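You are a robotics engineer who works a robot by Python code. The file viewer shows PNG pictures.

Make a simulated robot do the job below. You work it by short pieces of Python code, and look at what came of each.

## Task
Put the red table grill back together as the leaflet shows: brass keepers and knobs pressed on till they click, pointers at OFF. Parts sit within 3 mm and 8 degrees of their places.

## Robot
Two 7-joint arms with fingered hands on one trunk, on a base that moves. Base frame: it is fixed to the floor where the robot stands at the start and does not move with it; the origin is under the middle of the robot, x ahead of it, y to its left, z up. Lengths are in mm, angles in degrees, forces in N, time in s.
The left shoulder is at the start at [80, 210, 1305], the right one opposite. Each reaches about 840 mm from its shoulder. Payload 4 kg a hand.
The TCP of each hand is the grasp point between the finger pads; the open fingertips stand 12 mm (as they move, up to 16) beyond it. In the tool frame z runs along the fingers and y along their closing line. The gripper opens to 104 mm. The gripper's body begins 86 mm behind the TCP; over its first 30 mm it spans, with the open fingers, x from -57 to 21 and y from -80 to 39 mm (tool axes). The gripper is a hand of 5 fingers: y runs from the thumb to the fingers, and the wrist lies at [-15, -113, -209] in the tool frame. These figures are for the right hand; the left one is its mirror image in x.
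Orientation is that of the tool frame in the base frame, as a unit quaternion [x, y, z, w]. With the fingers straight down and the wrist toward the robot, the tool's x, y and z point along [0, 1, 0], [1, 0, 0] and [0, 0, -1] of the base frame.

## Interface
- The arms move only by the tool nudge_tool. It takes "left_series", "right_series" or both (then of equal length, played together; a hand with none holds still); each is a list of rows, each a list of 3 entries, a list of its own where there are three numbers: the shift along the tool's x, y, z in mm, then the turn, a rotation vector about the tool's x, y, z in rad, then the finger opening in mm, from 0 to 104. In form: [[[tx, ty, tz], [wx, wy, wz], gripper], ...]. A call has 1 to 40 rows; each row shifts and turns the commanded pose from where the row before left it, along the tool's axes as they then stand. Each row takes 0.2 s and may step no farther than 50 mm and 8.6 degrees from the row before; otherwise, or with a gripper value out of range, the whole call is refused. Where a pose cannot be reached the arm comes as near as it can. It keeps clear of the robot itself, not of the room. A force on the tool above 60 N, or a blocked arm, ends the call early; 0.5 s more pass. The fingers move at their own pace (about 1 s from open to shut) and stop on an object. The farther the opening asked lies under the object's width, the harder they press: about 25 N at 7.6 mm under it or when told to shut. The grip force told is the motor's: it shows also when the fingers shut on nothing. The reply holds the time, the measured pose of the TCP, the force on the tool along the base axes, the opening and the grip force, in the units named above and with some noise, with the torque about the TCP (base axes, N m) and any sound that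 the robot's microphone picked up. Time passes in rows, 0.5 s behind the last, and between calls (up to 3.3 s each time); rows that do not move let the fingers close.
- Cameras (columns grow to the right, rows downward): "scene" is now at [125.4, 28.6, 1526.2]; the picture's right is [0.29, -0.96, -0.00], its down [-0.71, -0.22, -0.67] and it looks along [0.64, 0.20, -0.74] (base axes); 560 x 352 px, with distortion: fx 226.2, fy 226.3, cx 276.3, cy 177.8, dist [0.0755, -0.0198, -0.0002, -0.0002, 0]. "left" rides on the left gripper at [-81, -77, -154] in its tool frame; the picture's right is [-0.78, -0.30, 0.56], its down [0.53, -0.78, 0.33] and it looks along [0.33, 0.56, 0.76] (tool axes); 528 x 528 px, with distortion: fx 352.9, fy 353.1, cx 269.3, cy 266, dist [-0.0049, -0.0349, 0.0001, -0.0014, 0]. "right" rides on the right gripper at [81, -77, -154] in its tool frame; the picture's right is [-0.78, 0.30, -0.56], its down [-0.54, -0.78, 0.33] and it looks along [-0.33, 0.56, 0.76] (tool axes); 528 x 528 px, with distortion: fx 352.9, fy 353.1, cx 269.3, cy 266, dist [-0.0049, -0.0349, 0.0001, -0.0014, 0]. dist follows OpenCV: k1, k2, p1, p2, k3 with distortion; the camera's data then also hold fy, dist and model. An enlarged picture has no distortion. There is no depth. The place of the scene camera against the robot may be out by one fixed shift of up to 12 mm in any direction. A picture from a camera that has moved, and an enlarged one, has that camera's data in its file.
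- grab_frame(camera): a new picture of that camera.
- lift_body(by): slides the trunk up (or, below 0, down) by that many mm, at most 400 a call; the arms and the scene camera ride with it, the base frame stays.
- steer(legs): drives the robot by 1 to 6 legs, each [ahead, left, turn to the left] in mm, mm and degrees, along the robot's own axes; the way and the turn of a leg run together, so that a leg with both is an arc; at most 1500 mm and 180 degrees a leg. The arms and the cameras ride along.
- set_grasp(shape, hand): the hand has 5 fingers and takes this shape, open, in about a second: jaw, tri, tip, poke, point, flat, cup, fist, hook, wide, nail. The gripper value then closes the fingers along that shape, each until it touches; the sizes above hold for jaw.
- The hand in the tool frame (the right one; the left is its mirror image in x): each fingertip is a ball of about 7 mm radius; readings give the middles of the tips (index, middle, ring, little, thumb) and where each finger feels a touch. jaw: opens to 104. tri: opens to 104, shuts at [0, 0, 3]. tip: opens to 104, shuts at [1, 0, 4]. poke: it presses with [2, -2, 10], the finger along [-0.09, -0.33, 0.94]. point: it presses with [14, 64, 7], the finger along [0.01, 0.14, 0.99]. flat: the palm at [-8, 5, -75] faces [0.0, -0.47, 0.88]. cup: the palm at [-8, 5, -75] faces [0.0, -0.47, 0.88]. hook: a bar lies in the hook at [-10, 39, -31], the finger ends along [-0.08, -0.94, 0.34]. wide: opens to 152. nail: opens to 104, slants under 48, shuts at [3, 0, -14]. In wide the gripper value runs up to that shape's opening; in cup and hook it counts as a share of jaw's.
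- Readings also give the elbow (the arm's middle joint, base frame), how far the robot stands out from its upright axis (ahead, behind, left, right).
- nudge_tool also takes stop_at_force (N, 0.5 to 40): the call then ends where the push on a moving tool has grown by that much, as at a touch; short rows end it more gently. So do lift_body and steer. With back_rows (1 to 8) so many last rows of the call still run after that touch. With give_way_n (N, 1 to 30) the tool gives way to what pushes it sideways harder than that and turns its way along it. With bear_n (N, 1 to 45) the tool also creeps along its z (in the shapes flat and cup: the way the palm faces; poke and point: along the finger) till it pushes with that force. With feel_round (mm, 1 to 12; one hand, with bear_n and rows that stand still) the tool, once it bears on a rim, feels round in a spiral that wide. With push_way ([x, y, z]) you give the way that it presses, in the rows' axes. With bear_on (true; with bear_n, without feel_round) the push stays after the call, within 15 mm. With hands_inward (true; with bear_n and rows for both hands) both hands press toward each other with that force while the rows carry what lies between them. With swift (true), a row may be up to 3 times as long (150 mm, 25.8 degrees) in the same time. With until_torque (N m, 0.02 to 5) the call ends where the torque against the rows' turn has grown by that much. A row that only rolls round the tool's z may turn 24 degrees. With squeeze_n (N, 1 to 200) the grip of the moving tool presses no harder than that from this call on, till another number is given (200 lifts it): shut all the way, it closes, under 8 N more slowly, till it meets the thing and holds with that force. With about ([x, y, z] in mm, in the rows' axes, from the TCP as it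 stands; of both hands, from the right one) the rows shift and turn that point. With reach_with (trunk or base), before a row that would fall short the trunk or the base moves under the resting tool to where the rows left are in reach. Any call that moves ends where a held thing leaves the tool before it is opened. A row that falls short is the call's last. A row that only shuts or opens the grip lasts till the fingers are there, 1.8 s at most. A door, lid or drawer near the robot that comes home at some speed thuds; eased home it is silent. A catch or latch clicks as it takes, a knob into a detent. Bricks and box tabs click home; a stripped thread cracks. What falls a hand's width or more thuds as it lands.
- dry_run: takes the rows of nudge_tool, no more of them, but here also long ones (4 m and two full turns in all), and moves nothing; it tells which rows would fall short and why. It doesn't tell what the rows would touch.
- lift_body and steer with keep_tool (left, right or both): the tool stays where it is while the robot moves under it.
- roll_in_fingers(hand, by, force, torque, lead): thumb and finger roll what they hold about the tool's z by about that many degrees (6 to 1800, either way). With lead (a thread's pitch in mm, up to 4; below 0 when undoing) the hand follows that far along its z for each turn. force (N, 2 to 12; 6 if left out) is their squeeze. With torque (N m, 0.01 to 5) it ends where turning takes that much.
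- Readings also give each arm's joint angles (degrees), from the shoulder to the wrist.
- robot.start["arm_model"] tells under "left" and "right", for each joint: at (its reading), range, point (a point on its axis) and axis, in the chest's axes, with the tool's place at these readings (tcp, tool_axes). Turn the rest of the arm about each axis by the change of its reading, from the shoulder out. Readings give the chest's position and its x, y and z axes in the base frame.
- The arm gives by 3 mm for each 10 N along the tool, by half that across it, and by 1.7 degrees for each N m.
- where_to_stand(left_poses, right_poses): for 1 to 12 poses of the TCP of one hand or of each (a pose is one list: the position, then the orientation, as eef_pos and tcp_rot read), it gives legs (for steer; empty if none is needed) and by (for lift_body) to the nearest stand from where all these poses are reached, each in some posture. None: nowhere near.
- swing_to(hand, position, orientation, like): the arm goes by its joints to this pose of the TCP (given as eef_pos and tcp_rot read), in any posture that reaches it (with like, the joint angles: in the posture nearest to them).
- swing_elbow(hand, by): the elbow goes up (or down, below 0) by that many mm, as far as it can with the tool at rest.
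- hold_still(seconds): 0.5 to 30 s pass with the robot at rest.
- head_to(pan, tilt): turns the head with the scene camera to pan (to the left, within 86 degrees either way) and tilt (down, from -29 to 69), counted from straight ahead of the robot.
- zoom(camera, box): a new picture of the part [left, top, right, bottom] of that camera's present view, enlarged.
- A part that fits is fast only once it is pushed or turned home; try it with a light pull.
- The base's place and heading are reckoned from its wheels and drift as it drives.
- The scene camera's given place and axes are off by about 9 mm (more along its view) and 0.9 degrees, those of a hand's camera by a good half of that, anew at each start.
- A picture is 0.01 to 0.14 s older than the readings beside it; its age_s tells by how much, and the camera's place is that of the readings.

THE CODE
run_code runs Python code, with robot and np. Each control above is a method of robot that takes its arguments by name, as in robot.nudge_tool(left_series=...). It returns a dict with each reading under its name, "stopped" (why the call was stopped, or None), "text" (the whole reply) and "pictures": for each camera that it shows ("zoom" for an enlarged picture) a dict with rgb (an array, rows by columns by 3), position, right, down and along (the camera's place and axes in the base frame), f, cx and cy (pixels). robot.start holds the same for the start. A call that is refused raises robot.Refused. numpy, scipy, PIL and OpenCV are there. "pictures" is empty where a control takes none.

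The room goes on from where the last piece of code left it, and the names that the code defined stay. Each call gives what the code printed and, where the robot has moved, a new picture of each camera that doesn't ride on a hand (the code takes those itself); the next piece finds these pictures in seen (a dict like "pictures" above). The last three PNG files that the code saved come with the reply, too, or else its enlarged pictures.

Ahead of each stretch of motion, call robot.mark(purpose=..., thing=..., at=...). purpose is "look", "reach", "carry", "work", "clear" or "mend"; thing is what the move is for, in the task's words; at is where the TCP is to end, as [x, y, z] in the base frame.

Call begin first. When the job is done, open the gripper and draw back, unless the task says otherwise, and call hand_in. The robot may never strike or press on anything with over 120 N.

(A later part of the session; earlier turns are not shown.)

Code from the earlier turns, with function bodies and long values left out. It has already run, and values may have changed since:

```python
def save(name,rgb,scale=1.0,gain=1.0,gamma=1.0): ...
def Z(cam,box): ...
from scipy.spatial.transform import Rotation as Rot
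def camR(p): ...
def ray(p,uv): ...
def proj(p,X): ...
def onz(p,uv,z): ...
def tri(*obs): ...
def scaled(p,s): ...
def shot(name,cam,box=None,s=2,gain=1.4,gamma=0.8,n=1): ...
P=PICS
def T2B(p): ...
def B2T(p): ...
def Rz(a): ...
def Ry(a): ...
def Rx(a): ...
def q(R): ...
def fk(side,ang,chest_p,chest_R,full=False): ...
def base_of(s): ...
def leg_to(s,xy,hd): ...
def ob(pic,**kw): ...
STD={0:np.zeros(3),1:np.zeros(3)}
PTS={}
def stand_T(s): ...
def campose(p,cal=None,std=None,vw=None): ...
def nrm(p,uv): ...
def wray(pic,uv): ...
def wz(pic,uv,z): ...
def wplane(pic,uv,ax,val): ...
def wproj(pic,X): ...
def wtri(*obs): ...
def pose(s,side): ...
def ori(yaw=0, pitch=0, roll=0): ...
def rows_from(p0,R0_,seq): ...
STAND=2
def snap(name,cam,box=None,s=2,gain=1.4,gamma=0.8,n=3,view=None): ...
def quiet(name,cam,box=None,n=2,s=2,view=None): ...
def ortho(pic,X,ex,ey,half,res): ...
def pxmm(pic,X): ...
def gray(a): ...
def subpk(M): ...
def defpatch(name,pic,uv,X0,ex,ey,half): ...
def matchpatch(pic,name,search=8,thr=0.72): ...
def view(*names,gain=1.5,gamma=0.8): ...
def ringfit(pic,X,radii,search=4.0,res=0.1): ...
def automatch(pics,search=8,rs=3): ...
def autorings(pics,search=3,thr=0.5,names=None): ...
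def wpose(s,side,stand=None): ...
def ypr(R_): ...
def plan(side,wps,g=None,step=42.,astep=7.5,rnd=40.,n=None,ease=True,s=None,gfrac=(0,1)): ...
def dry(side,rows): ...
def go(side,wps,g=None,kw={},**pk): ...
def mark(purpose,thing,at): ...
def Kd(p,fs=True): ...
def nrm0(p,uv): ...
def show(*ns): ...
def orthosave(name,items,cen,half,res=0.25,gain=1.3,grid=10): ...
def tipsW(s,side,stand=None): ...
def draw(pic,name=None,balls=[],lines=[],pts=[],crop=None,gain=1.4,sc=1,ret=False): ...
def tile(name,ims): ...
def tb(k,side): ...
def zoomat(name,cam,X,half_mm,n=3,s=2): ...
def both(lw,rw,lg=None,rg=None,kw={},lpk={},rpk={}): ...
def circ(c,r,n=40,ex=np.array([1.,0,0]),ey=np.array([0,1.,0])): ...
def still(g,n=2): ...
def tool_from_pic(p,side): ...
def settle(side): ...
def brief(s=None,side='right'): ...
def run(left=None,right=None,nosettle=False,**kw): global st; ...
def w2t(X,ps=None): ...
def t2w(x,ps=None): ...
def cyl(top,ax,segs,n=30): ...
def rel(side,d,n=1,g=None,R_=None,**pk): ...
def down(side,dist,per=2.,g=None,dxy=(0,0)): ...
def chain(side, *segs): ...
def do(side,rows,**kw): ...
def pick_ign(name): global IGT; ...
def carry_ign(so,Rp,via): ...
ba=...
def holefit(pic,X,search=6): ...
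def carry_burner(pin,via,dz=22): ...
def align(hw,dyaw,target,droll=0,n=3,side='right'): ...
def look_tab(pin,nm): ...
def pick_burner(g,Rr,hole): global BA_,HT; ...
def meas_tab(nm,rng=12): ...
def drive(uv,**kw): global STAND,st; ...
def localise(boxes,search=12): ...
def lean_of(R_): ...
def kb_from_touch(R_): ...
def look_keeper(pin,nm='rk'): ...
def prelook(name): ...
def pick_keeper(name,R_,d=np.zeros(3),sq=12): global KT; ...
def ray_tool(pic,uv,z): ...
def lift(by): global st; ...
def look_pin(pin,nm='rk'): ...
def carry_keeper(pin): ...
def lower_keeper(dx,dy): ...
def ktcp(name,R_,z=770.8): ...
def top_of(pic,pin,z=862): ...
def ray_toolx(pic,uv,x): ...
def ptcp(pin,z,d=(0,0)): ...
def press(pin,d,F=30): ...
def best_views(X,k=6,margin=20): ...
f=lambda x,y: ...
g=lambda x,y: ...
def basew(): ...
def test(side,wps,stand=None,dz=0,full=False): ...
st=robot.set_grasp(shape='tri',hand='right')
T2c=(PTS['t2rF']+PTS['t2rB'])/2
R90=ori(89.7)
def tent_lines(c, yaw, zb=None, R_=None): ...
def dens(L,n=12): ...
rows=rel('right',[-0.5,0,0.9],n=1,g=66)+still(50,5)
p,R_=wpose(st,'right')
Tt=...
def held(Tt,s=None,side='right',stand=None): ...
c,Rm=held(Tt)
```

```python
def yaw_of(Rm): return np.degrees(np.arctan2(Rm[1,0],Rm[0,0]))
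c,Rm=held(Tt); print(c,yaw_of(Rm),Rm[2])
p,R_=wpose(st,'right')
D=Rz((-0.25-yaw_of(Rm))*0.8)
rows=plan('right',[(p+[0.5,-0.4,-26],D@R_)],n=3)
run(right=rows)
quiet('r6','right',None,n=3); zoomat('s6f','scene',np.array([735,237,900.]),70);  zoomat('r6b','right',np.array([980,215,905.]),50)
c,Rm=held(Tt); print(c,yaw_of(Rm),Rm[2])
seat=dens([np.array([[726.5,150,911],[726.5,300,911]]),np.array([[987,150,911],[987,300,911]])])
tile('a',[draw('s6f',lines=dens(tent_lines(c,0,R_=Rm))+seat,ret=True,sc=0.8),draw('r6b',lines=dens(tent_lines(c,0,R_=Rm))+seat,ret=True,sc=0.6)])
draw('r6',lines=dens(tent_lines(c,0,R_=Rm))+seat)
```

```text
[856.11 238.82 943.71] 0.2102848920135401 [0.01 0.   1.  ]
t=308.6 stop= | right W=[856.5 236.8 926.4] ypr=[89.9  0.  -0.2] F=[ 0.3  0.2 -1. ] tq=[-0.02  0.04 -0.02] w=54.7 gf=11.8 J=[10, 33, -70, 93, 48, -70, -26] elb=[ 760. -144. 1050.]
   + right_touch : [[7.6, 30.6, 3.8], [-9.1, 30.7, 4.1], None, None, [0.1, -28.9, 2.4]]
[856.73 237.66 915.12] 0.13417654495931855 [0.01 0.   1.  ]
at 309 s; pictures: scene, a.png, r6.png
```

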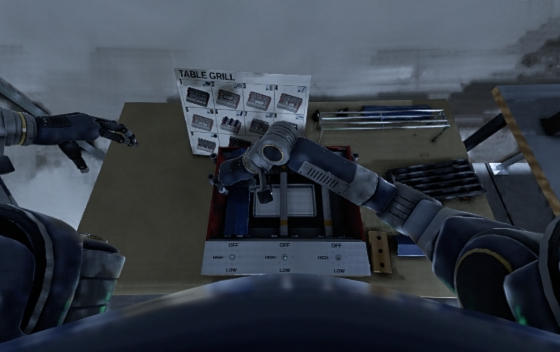

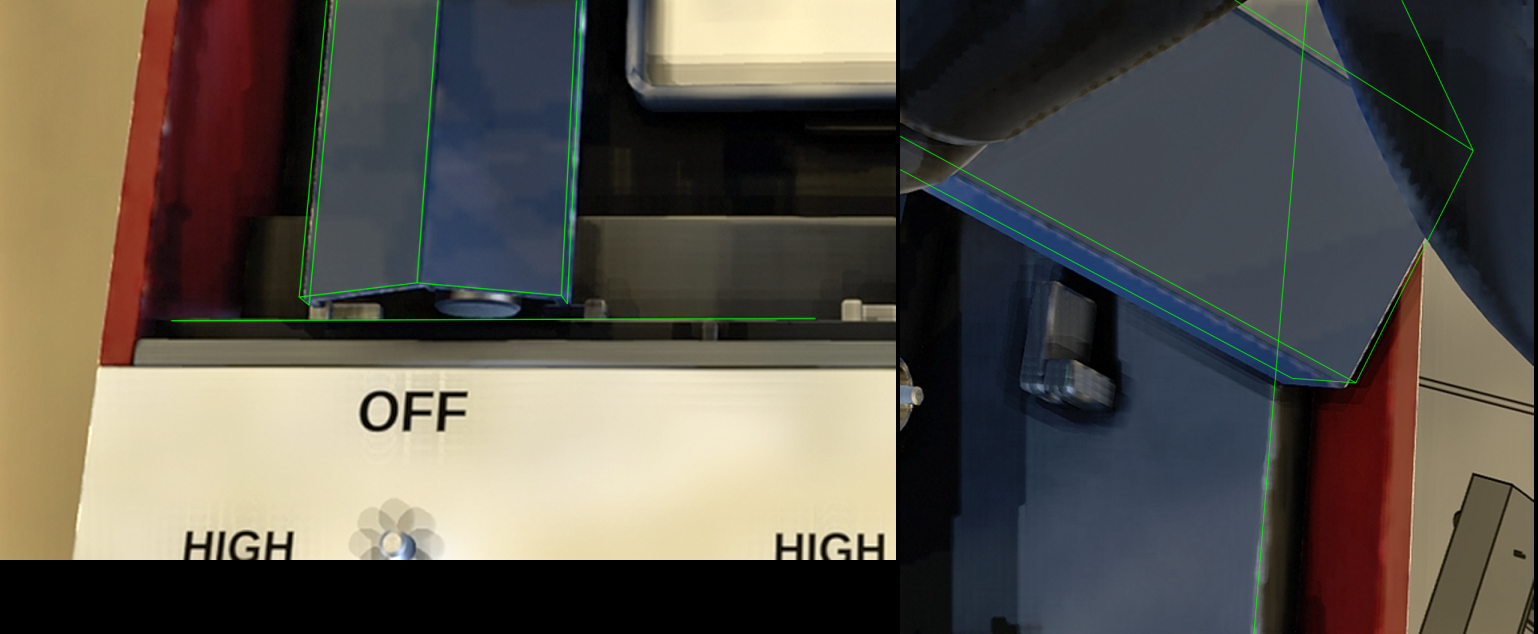

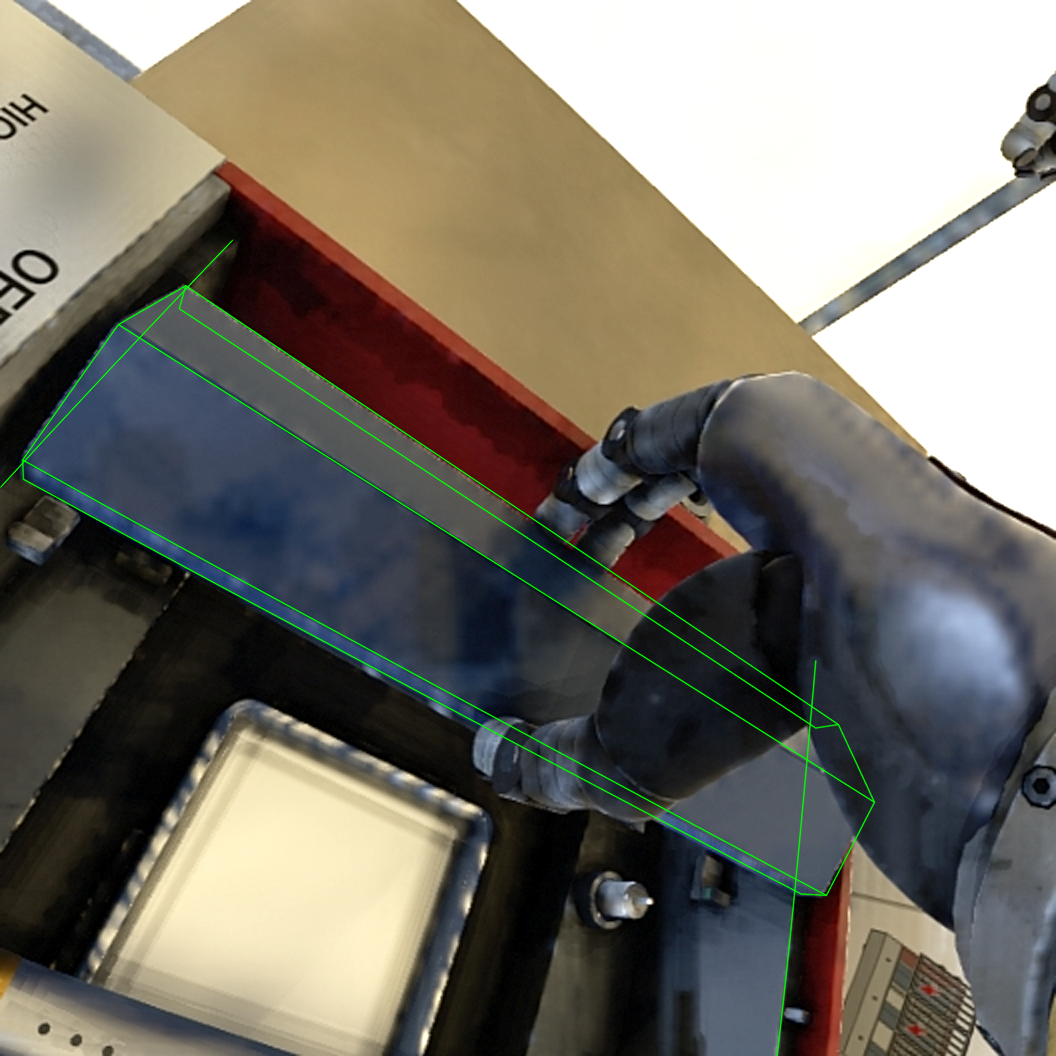

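```python
p,R_=wpose(st,'right'); D=Rz(-0.45)
rows=plan('right',[(p+[0,0.9,-8],D@R_)],n=2,ease=False)+down('right',20,5)+down('right',16,2)
run(right=rows,stop_at_force=5)
c,Rm=held(Tt); print(c,yaw_of(Rm),Rm[2])
quiet('r7','right',None,n=3); zoomat('s7f','scene',np.array([735,237,890.]),70);  zoomat('r7b','right',np.array([980,215,885.]),40); zoomat('r7f','right',np.array([732,210,885.]),40)
tile('a',[draw('s7f',ret=True,sc=0.8),draw('r7b',ret=True,sc=0.55,gain=2),draw('r7f',ret=True,sc=0.55,gain=2)])
```

```text
t=311.7 stop=stopped in row 13 (right hand): the force on the tool changed by as much as was asked; the commanded pose now lies on the row's line, as far along as  | right W=[854.8 237.4 890.4] ypr=[89.5 -0.  -0.1] F=[-0.2 -0.2 -0.4] tq=[ 0.02 -0.03  0.01] w=54.2 gf=12.0 J=[10, 30, -72, 89, 46, -65, -30] elb=[ 738. -144. 1042.]
   + right_touch : [[10.5, 31.2, 3.4], [-8.8, 31.4, 4.0], None, None, [0.6, -29.3, 2.9]]
[855.01 238.24 879.16] -0.3091136819314815 [ 0.01 -0.    1.  ]
at 312 s; pictures: scene
```

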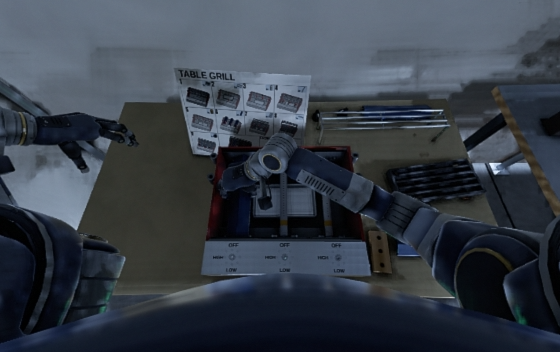

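```python
tile('t7',[draw('s7f',ret=True,sc=0.8),draw('r7b',ret=True,sc=0.55,gain=2),draw('r7f',ret=True,sc=0.55,gain=2)])
draw('r7',gain=1.8)
```

```text
at 312 s; pictures: r7.png
```

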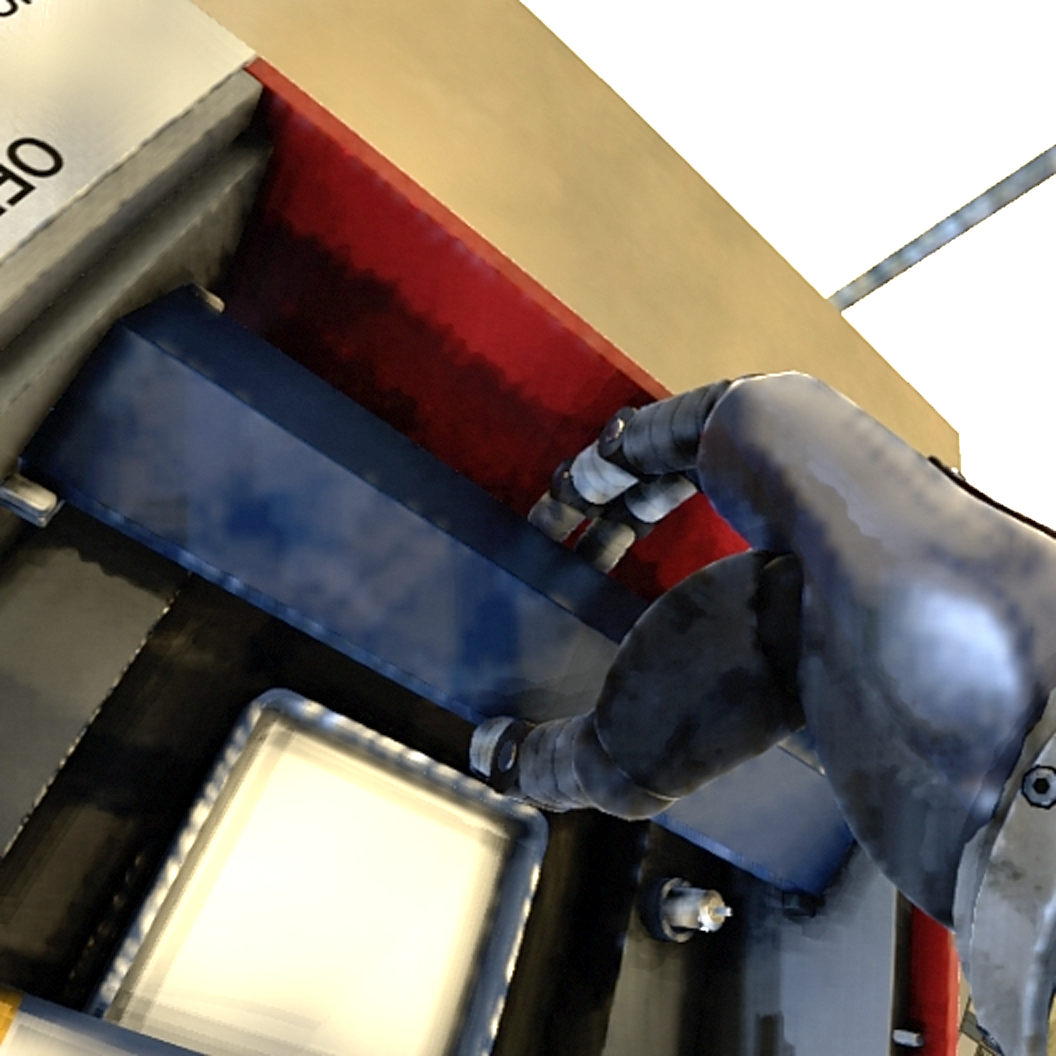

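```python
tile('a',[draw('s7f',ret=True,sc=0.6),draw('r7b',ret=True,sc=0.45,gain=2),draw('r7f',ret=True,sc=0.45,gain=2)])
```

```text
at 312 s; pictures: a.png
```

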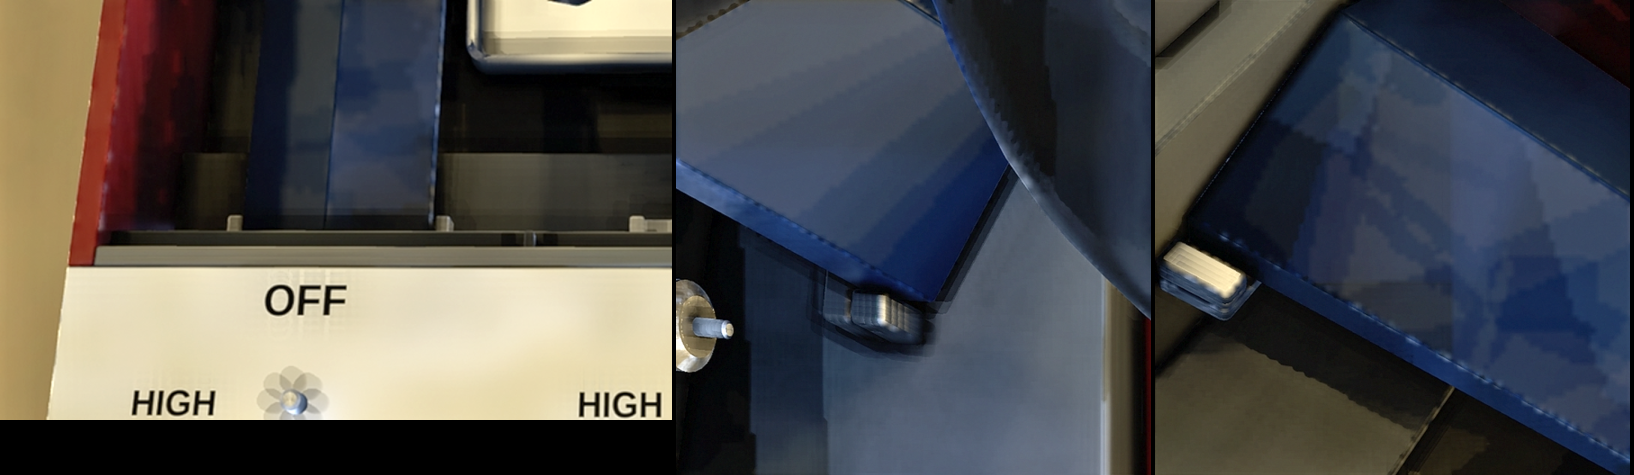

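```python
T1c=(PTS['t1rL']+PTS['t1rR'])/2; print(T1c)
up=((857,237,985),R90)
for stand in [None,(500,60),(480,0),(460,-40),(440,-60),(470,-100),(520,-150),(588,-150)]:
    for yaw in (0,):
        a=test('right',[up,((800,-150,985),ori(45)),((T1c[0],T1c[1],900),ori(yaw)),((T1c[0],T1c[1],771),ori(yaw)),((T1c[0]+20,T1c[1],900),ori(yaw)),((800,-200,985),ori(45)),((857,108,985),R90),((857,108,889),R90)],stand)
        print(stand,yaw,a[:200])
```

```text
[ 728.66 -367.82  786.53]
None 0 right hand would fall short: row 7, 8 (row 7: joint 1 at its end (1 is at the shoulder); short by 80.0 mm and 11.0 degrees; another posture of the arm reaches the last pose; with reach_with the robot 
(500, 60) 0 every row is in reach
(480, 0) 0 every row is in reach
(460, -40) 0 every row is in reach
(440, -60) 0 every row is in reach
(470, -100) 0 every row is in reach
(520, -150) 0 every row is in reach
(588, -150) 0 right hand would fall short: row 5, 6, 7 (row 5: joint 1, 2 at its end (1 is at the shoulder); short by 23.0 mm and 0.0 degrees; another posture of the arm reaches the last pose; with reach_with the r
at 312 s; pictures: scene
```

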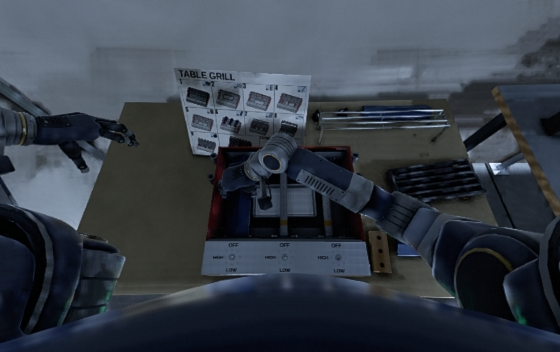

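```python
T3c=np.array([1253.,-354,786.5])
seq1=[up,((820,-150,985),ori(45)),((T1c[0],T1c[1],880),ori(0)),((T1c[0],T1c[1],771),ori(0)),((T1c[0]+10,T1c[1],830),ori(0)),((830,-300,960),ori(30)),((857,-100,985),ori(70)),((857,108,985),R90),((857,108,889),R90),((857,108,985),R90)]
seq3=[up,((1000,-200,985),ori(45)),((T3c[0],T3c[1],900),ori(0)),((T3c[0]+4,T3c[1],771),ori(0)),((T3c[0],T3c[1],900),ori(0)),((1000,-250,985),ori(45)),((857,-22,985),R90),((857,-22,889),R90)]
for stand in [(520,-150),(545,-150),(565,-150),(575,-130),(588,-100),(588,-150)]:
    print(stand,'t1',test('right',seq1,stand)[:170])
    print(stand,'t3',test('right',seq3,stand)[:270])
```

```text
(520, -150) t1 every row is in reach
(520, -150) t3 right hand would fall short: row 4, 5 (row 4: joint 4 at its end (1 is at the shoulder); short by 61.0 mm and 0.0 degrees; another posture of the arm reaches the last pose; with reach_with the robot looks for a place from which the rows are in reach)
(545, -150) t1 every row is in reach
(545, -150) t3 right hand would fall short: row 4 (row 4: joint 4 at its end (1 is at the shoulder); short by 18.0 mm and 0.0 degrees; another posture of the arm reaches the last pose; with reach_with the robot looks for a place from which the rows are in reach)
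(565, -150) t1 right hand would fall short: row 3, 6, 7 (row 3: joint 1, 2 at its end (1 is at the shoulder); short by 22.0 mm and 4.0 degrees; another posture of the arm reaches the la
(565, -150) t3 every row is in reach
(575, -130) t1 right hand would fall short: row 3, 4, 6, 7 (row 3: joint 2 at its end (1 is at the shoulder); short by 97.0 mm and 17.0 degrees; another posture of the arm reaches the l
(575, -130) t3 every row is in reach
(588, -100) t1 right hand would fall short: row 3, 4, 5, 6, 7 (row 3: joint 3 at its end (1 is at the shoulder); short by 223.0 mm and 39.0 degrees; another posture of the arm reaches t
(588, -100) t3 every row is in reach
(588, -150) t1 right hand would fall short: row 6, 7 (row 6: joint 1, 2 at its end (1 is at the shoulder); short by 129.0 mm and 23.0 degrees; another posture of the arm reaches the las
(588, -150) t3 every row is in reach
at 312 s; pictures: scene
```

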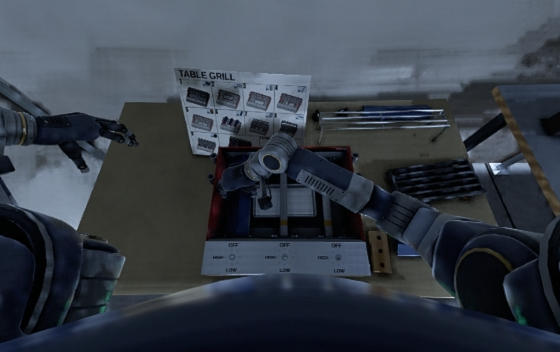

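```python
p,R_=wpose(st,'right')
mark('clear','heat tent 1 of 3',(857,225,985))
rows=chain('right',('still',67,3),([(p+[0,-1,35],R_),((857,225,985),R_)],dict(step=32,rnd=15)))
do('right',rows)
zoomat('s8','scene',np.array([857,237,890.]),150)
mark('reach','heat tent 2 of 3',(T1c[0],T1c[1],772))
drive((470,-100))
quiet('s9','scene',None,n=2)
draw('s8',lines=dens(tent_lines((856.7,238.2,878),-0.25)),gain=2)
for X in [PTS['LfT'],PTS['Lf9'],PTS['slRB'],PTS['spR'],PTS['spL'],PTS['rkBR'],T1c]: print(wproj('s9',X)/2)
```

```text
t=314.3 stop= | right W=[857.  225.4 985.3] ypr=[89.5  0.1 -0.1] F=[-1.   0.9 -0.3] tq=[ 0.01  0.01 -0.01] w=69.0 gf=0.2 J=[9, 38, -65, 100, 51, -78, -21] elb=[ 780. -140. 1060.]
drove [ -52.4 -212.2    0. ] -> [ 472.69 -100.87    0.  ] 17.6 t 316.6 None {}
[[117.87  60.87]]
[[144.68 129.62]]
[[284.24 141.66]]
[[252.08 235.6 ]]
[[148.81 236.26]]
[[378.85 101.01]]
[[366.9  227.27]]
at 317 s; pictures: scene, s8.png
```

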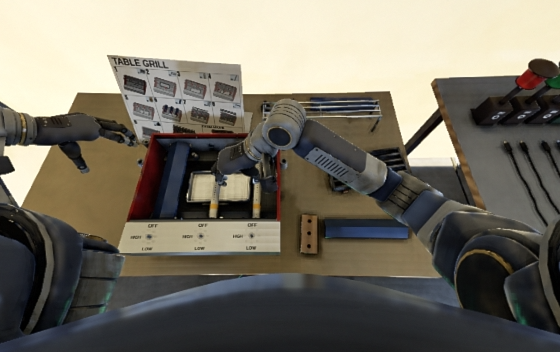

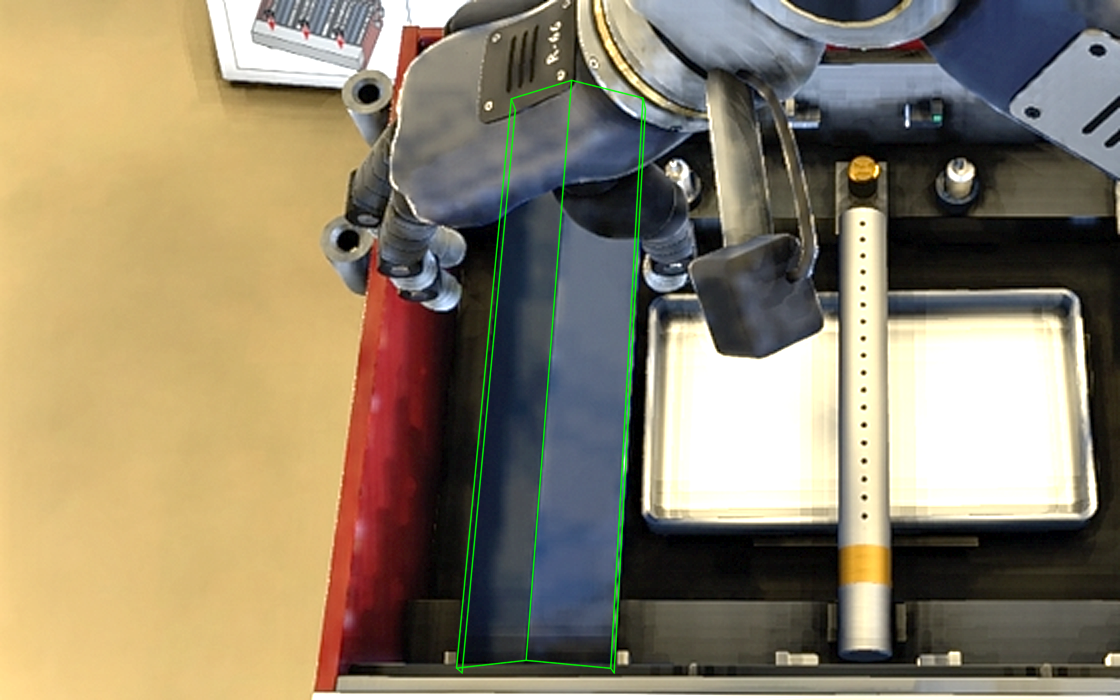

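```python
names=localise([[105,50,250,140],[115,190,225,259],[190,190,300,259]]); ba(False); print(STD[STAND],basew())
zoomat('s10','scene',T1c,110)
draw('s10',lines=dens(tent_lines((T1c[0],T1c[1],760.5),89.7)))
```

```text
26 patches
rms 75.86 n 552
  out r3 gBR [ 707.79 -396.84]
  out r3 soR [ 532.51 -458.05]
  out r3 slRB [ 657.26 -535.3 ]
  out r3 slRF [ 541.99 -918.45]
  out r3 piR [ 635.1  -486.16]
  out r3 k1 [230.34 246.75]
  out r3 t2rB [369.7  109.86]
  out r3 Lfg4 [1072.25  -52.09]
  out r3 Lfi4 [1135.63  -20.28]
0 rings
rms 0.53 n 543
[-0.75 -6.31 -0.63] [ 470.86 -102.49]
at 317 s; pictures: s10.png
```

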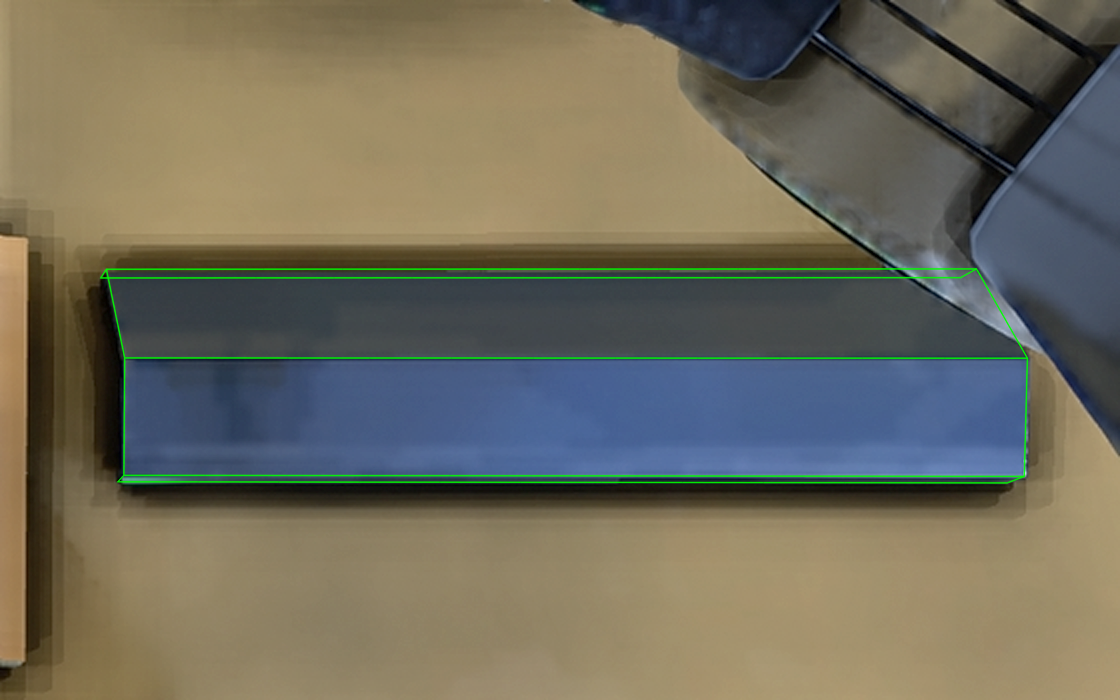

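```python
print({k:PTS[k] for k in ['piL','piM','piR','slRB','slRF','spR','spL','t1rL','t1rR']})
T1c=(PTS['t1rL']+PTS['t1rR'])/2; R00=ori(-0.3)
mark('reach','heat tent 2 of 3',(T1c[0],T1c[1],772))
go('right',[((785,-190,975),ori(45)),((T1c[0],T1c[1],880),R00),((T1c[0],T1c[1],803),R00)],g=76,rnd=50)
quiet('Ta1','right',None,n=2)
draw('Ta1',lines=dens(tent_lines((T1c[0],T1c[1],760.5),89.7)),balls=tb('Ta1','right'))
```

```text
{'piL': array([960.92, 237.2 , 853.12]), 'piM': array([960.4 , 107.38, 853.05]), 'piR': array([959.9 , -22.24, 853.16]), 'slRB': array([ 964.71, -106.31,  924.63]), 'slRF': array([ 894.6 , -105.86,  924.74]), 'spR': array([673.07, -20.84, 935.62]), 'spL': array([674.59, 238.73, 935.52]), 't1rL': array([ 729.35, -240.24,  786.61]), 't1rR': array([ 728.02, -495.49,  786.47])}
Traceback (most recent call last):
  File "code140", line 4, in <module>
    go('right',[((785,-190,975),ori(45)),((T1c[0],T1c[1],880),R00),((T1c[0],T1c[1],803),R00)],g=76,rnd=50)
    ~~^^^^^^^^^^^^^^^^^^^^^^^^^^^^^^^^^^^^^^^^^^^^^^^^^^^^^^^^^^^^^^^^^^^^^^^^^^^^^^^^^^^^^^^^^^^^^^^^^^^^
  File "code23", line 47, in go
    if not t.startswith('every row'): raise RuntimeError(t)
                                      ^^^^^^^^^^^^^^^^^^^^^
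RuntimeError: right hand would fall short: row 8, 9, 10, 11, 12, 13, 14, 15, 16 (row 8: the arm would meet the robot's body; short by 32.0 mm and 7.0 degrees; another posture of the arm reaches the last pose; with reach_with the robot looks for a place from which the rows are in reach)
at 317 s; pictures: scene
```

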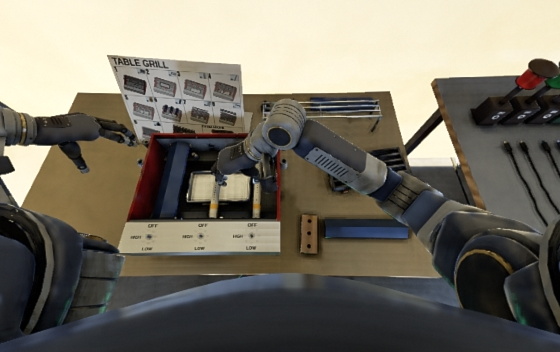

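```python
brief()
end=[((T1c[0],T1c[1],870),R00),((T1c[0],T1c[1],803),R00)]
back=[((T1c[0],T1c[1],772),R00),((T1c[0]+10,T1c[1],830),R00),((830,-300,965),ori(25)),((857,-100,985),ori(70)),((857,108,975),R90),((857,108,889),R90)]
for mid in [[((830,-170,975),ori(20))],[((850,-150,975),ori(0))],[((850,-150,975),ori(30)),((800,-330,900),ori(0))],[((820,-250,965),ori(60)),((780,-350,900),ori(20))],[((830,-100,975),ori(10)),((780,-260,940),ori(0))],[((880,-170,975),ori(40)),((830,-330,900),ori(10))]]:
    rows=chain('right',(mid+end,dict(g=76,rnd=50)))
    r2=chain('right',(mid+end,dict(g=76,rnd=50)),(back,dict(step=100,astep=20)))
    print([(m[0],round(ypr(m[1])[0])) for m in mid],len(rows),dry('right',rows)[:120],'|',len(r2),dry('right',r2[:40])[:120])
```

```text
t=316.6 stop= | right W=[804.8  10.2 985.4] ypr=[89.5 -0.  -0.1] F=[-0.1  1.   0.2] tq=[-0.01  0.02 -0.02] w=69.0 gf=0.1 J=[9, 38, -65, 100, 51, -78, -21] elb=[ 727. -352. 1063.]
[((830, -170, 975), 20)] 19 every row is in reach | 29 every row is in reach
[((850, -150, 975), 0)] 22 every row is in reach | 32 every row is in reach
[((850, -150, 975), 30), ((800, -330, 900), 0)] 18 every row is in reach | 28 every row is in reach
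[((820, -250, 965), 60), ((780, -350, 900), 20)] 18 every row is in reach | 28 every row is in reach
[((830, -100, 975), 10), ((780, -260, 940), 0)] 22 every row is in reach | 32 every row is in reach
[((880, -170, 975), 40), ((830, -330, 900), 10)] 17 every row is in reach | 27 every row is in reach
at 317 s; pictures: scene
```

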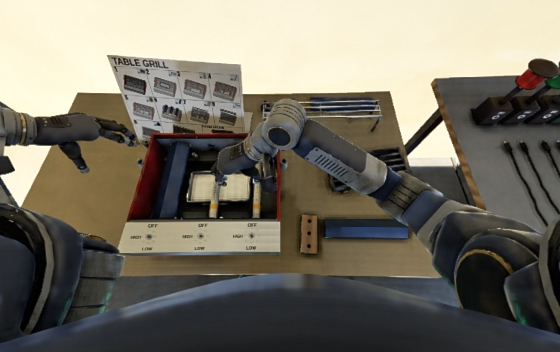

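```python
go('right',[((845,-160,975),ori(36)),((795,-330,900),ori(6)),((T1c[0],T1c[1],840),R00),((T1c[0],T1c[1],803),R00)],g=76,rnd=40)
quiet('Ta1','right',None,n=2)
draw('Ta1',lines=dens(tent_lines((T1c[0],T1c[1],760.5),89.7)),balls=tb('Ta1','right'))
```

```text
t=321.1 stop= | right W=[ 725.7 -369.5  801.8] ypr=[-0.3  0.   0.3] F=[-0.   0.6  0.5] tq=[ 0.01 -0.    0.  ] w=76.2 gf=0.0 J=[19, -39, 11, 110, 34, -42, -45] elb=[ 360. -240. 1083.]
at 321 s; pictures: scene, Ta1.png
```

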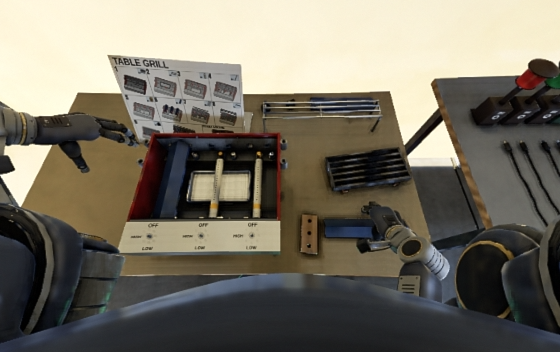

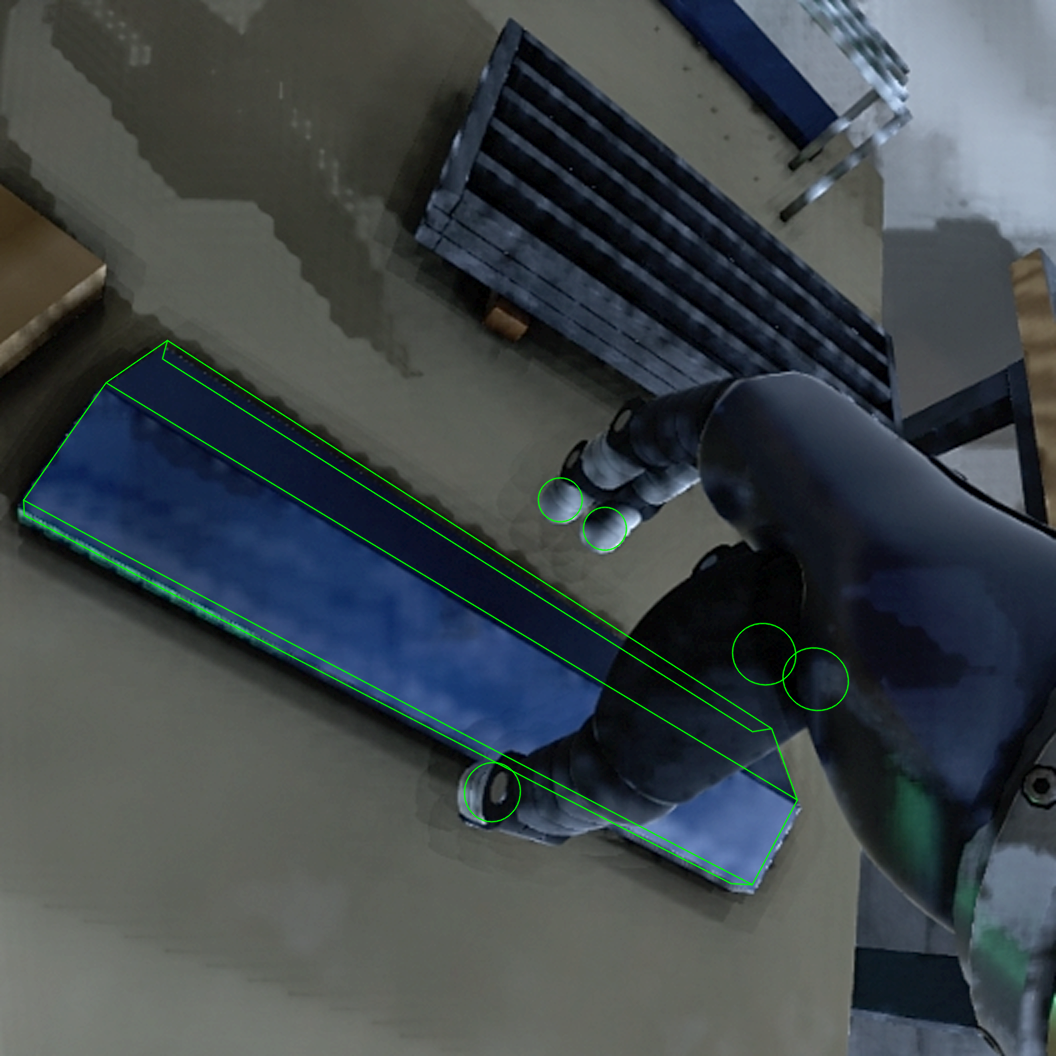

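```python
zoomat('Tgr5','scene',np.array([937,-404,797.]),100,n=4); zoomat('Tt35','scene',np.array([1200,-354,800.]),110,n=4); zoomat('Tkn5','scene',np.array([1220,-100,790.]),90,n=4)
zoomat('Tgr5r','right',np.array([900,-330,790.]),70,n=4)
p,R_=wpose(st,'right')
rows=rel('right',[1.2,1.2,777-p[2]],n=3,g=71)+down('right',9,1.5,g=71)
run(right=rows,stop_at_force=3); print(tipsW(st,'right'))
assert st['stopped'] and wpose(st,'right')[0][2]<774.5
run(right=rel('right',[0,0,0.8],n=1,g=66)+still(50,5),squeeze_n=12); print(tipsW(st,'right'))
quiet('Ta2','right',None,n=3)
draw('Ta2',lines=dens(tent_lines((T1c[0],T1c[1],760.5),89.7)),balls=tb('Ta2','right'))
view('Tgr5','Tt35')
```

```text
t=324.0 stop=stopped in row 9 (right hand): the force on the tool changed by as much as was asked; the commanded pose now lies on the row's line, as far along as t | right W=[ 729.5 -365.4  770.9] ypr=[-0.2  0.3  0.2] F=[-0.1  0.8  0.4] tq=[-0.   -0.04  0.02] w=72.2 gf=0.0 J=[18, -37, 10, 104, 35, -37, -47] elb=[ 367. -247. 1078.]
   + right_touch : [None, [-12.8, 43.0, 12.0], None, None, None]
[[ 772.76 -357.03  766.79]
 [ 771.89 -373.93  766.93]
 [ 722.38 -390.29  825.1 ]
 [ 720.69 -402.3   831.85]
 [ 686.62 -364.77  768.46]]
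t=326.1 stop= | right W=[ 729.3 -366.1  772.3] ypr=[-0.2  0.2  0.1] F=[0.3 0.4 0.1] tq=[ 0.01  0.03 -0.02] w=54.8 gf=12.1 J=[18, -37, 10, 104, 35, -37, -47] elb=[ 367. -247. 1078.]
   + right_touch : [[7.6, 31.5, 3.3], [-9.1, 30.8, 2.3], None, None, [0.2, -29.6, 3.0]]
[[ 765.55 -358.03  768.44]
 [ 765.68 -375.63  768.9 ]
 [ 722.87 -390.92  837.41]
 [ 722.8  -403.63  842.18]
 [ 695.11 -365.85  768.67]]
at 326 s; pictures: scene, Ta2.png, Tgr5.png, Tt35.png
```

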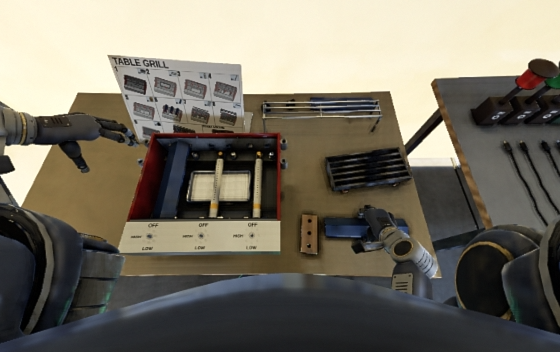

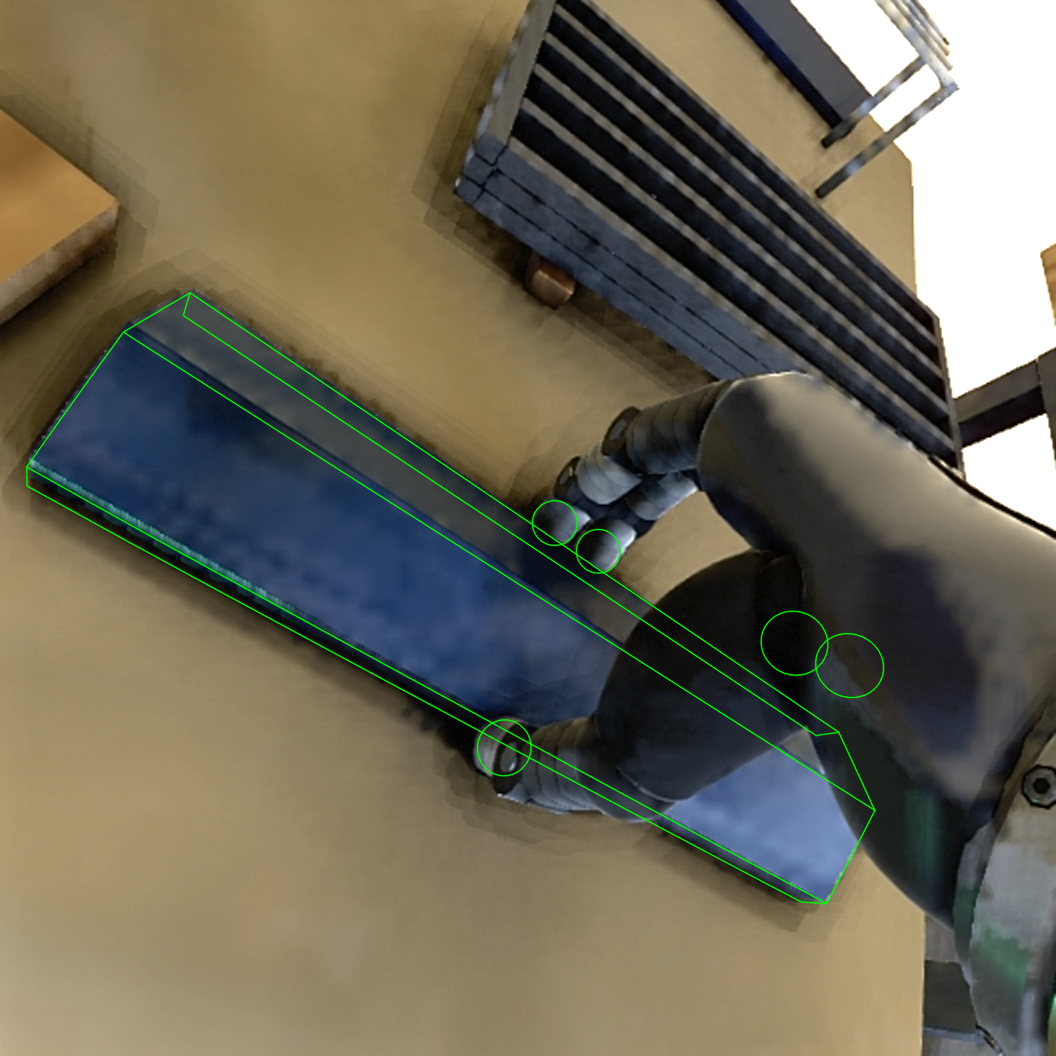

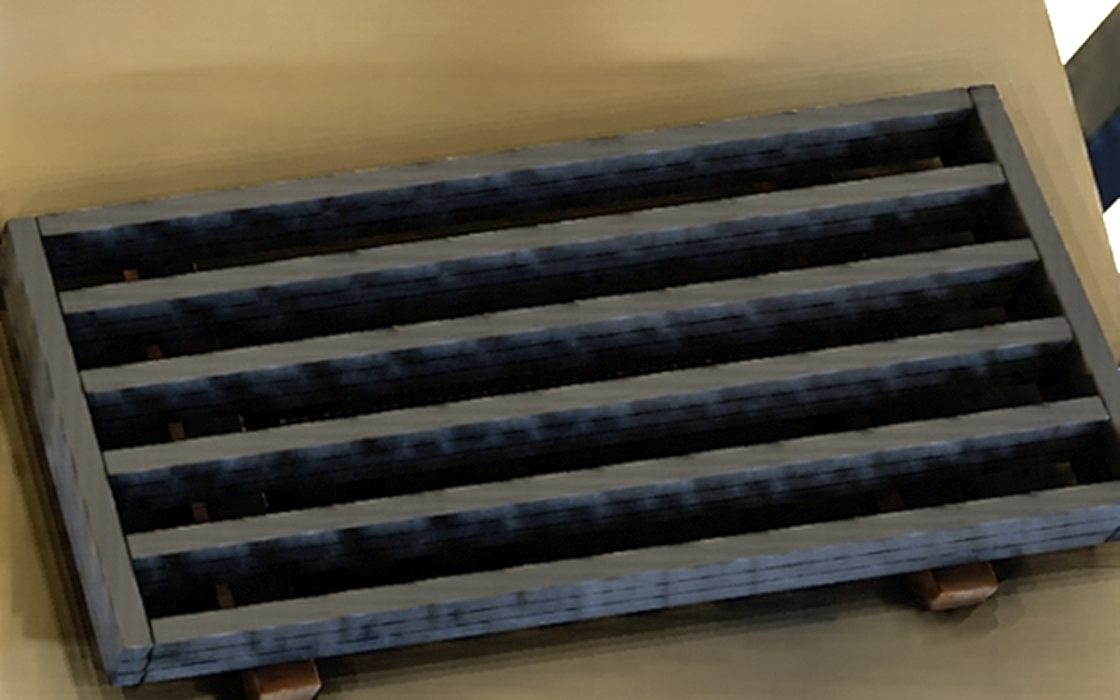

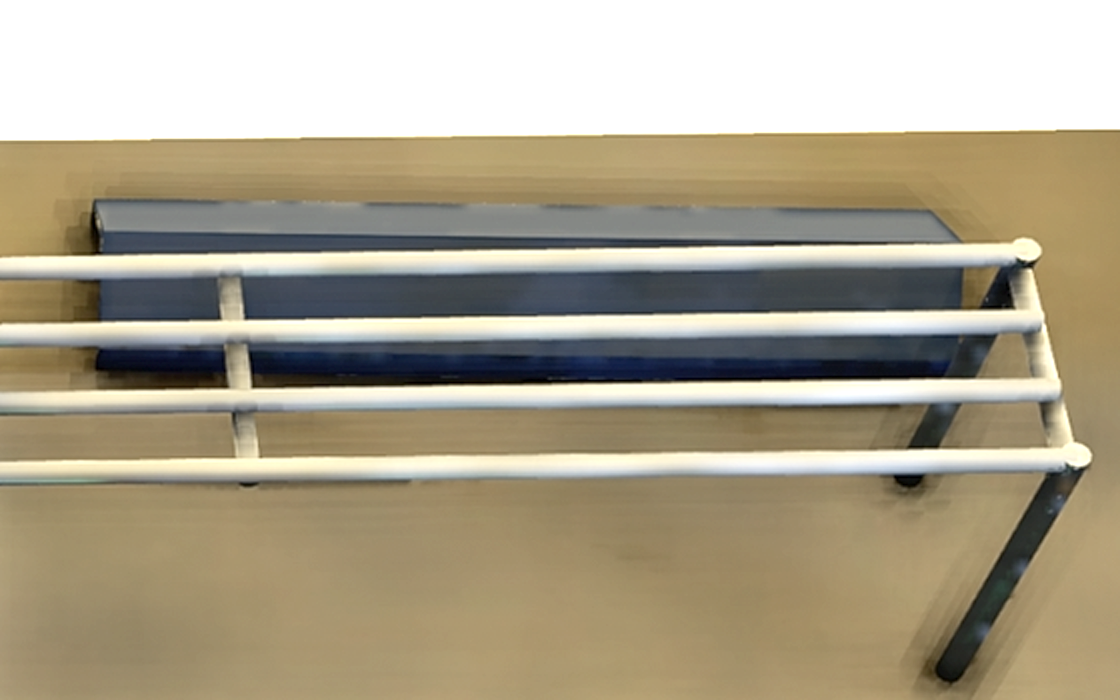

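```python
from scipy.ndimage import map_coordinates, gaussian_filter
from scipy.optimize import least_squares
def fitedges(items,c,Rm,dof=(0,1,2,3,4,5),prior=(3,3,1.5,1,1,2),search=(3,1.5,0.8),spacing=3.,verbose=True):
    # items: [(pic,[segments in the object frame])]; returns refined centre and rotation
    c=np.array(c,float); x=np.zeros(6); ims={}
    for pic,_ in items: ims[pic]=gaussian_filter(np.sqrt(P[pic]['rgb'].astype(np.float32)+4),(1.3,1.3,0))
    def tf(x,X): return c+x[:3]+X@(Rot.from_rotvec(np.radians(x[3:])).as_matrix()@Rm).T
    for sr in search:
        obs=[]
        for pic,segs in items:
            I=ims[pic]; h,w=I.shape[:2]
            for a,b_ in segs:
                a=np.array(a,float); b_=np.array(b_,float); Ln=np.linalg.norm(b_-a); n=max(3,int(Ln/spacing)); t=(np.arange(n)+0.5)/n
                X=a+np.outer(t,b_-a); uv=wproj(pic,tf(x,X)); tg=wproj(pic,tf(x,X+(b_-a)/Ln*0.5))-uv; tg/=np.linalg.norm(tg,axis=1)[:,None]+1e-9; nr=np.c_[-tg[:,1],tg[:,0]]
                k=pxmm(pic,tf(x,X[n//2:n//2+1])[0]); m=max(3,int(sr*k)); s_=np.arange(-m-1,m+2)
                for i in range(n):
                    if not(m+4<uv[i,0]<w-m-4 and m+4<uv[i,1]<h-m-4): continue
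                    prof=0
                    for o in (-3,-1.5,0,1.5,3):
                        q_=uv[i]+np.outer(s_,nr[i])+o*tg[i]
                        prof=prof+np.stack([map_coordinates(I[...,ch],[q_[:,1],q_[:,0]],order=1) for ch in range(3)],1)/5
                    g=np.linalg.norm(prof[2:]-prof[:-2],axis=1); j=int(np.argmax(g))
                    if j==0 or j==len(g)-1 or g[j]<0.35: continue
                    dj=0.5*(g[j-1]-g[j+1])/(g[j-1]-2*g[j]+g[j+1]-1e-9)
                    obs.append((pic,X[i],uv[i]+(j-m+dj)*nr[i],nr[i],min(g[j],1.5)/1.5/k*(1.5 if Ln<70 else 1)))
        byp={pic:[o for o in obs if o[0]==pic] for pic in ims}
        arr={pic:[np.array([o[k] for o in v]) for k in (1,2,3,4)] for pic,v in byp.items() if v}
        def res(y):
            xx=x.copy(); xx[list(dof)]=y
            r=[((wproj(pic,tf(xx,X))-U)*N).sum(1)*W for pic,(X,U,N,W) in arr.items()]
            return np.r_[np.concatenate(r),0.3*xx/np.array(prior)]
        sol=least_squares(res,x[list(dof)],loss='cauchy',f_scale=0.3); x[list(dof)]=sol.x
    if verbose: print('fit',x.round(2),'n',len(obs),'med',np.median(np.abs(sol.fun)).round(2))
    return c+x[:3],Rot.from_rotvec(np.radians(x[3:])).as_matrix()@Rm
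H_=127.4
def tent_segs(side=None):
    # side: which skirt (y sign) faces the camera
    S=[]
    for e in (H_,-H_): S+=[((e,-30,10),(e,0,26)),((e,0,26),(e,30,10))]
    S+=[((-H_,0,26),(H_,0,26))]
    for y in (-30,30): S+=[((-H_,y,0 if side and y*side>0 else 10),(H_,y,0 if side and y*side>0 else 10))]
    return S
c,Rm=fitedges([('Ta2',tent_segs(1))],(T1c[0]+1.5,T1c[1],760.5),Rz(89.7),dof=(0,1,5))
p,R_=wpose(st,'right'); Tt=(R_.T@(c-p),R_.T@Rm@Rz(180)); print(Tt[0],c,yaw_of(Rm))
draw('Ta2',lines=dens(tent_lines(c,0,R_=Rm)))
mark('carry','heat tent 2 of 3',(856,108.3,889))
go('right',[(p+[0,0,25],R_),(p+[12,0,60],R_)],step=20,rnd=15)
assert st['right_gripper_force']>9 and st['right_grip_width']>52
tgt=np.array([856.1,108.3,878.]); Rt=Rz(-0.25)@Tt[1].T; pt=tgt-Rt@Tt[0]; print(pt,ypr(Rt))
rows=plan('right',[((800,-340,930),ori(10)),((845,-270,975),ori(30)),((857,-80,980),ori(70)),((pt[0],90,975),Rt),(pt+[0,0,48],Rt)],step=38,rnd=40); print(len(rows),dry('right',rows))
```

```text
fit [ 0.09  0.74  0.    0.    0.   -0.54] n 153 med 0.22
[-1.06  0.93 11.79] [ 730.27 -367.13  760.5 ] 89.15538568751205
t=327.9 stop= | right W=[ 742.1 -365.4  832.8] ypr=[-0.2  0.2  0.1] F=[ 0.7  0.6 -1.4] tq=[-0.01  0.03 -0.01] w=54.8 gf=12.3 J=[20, -37, 10, 116, 29, -48, -39] elb=[ 369. -238. 1083.]
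   + right_touch : [[8.6, 30.4, 4.3], [-8.7, 31.8, 3.4], None, None, [0.3, -28.6, 4.1]]
[855.08 107.32 889.79] [90.37  0.21  0.13]
19 every row is in reach
at 328 s; pictures: scene, Ta2.png
```

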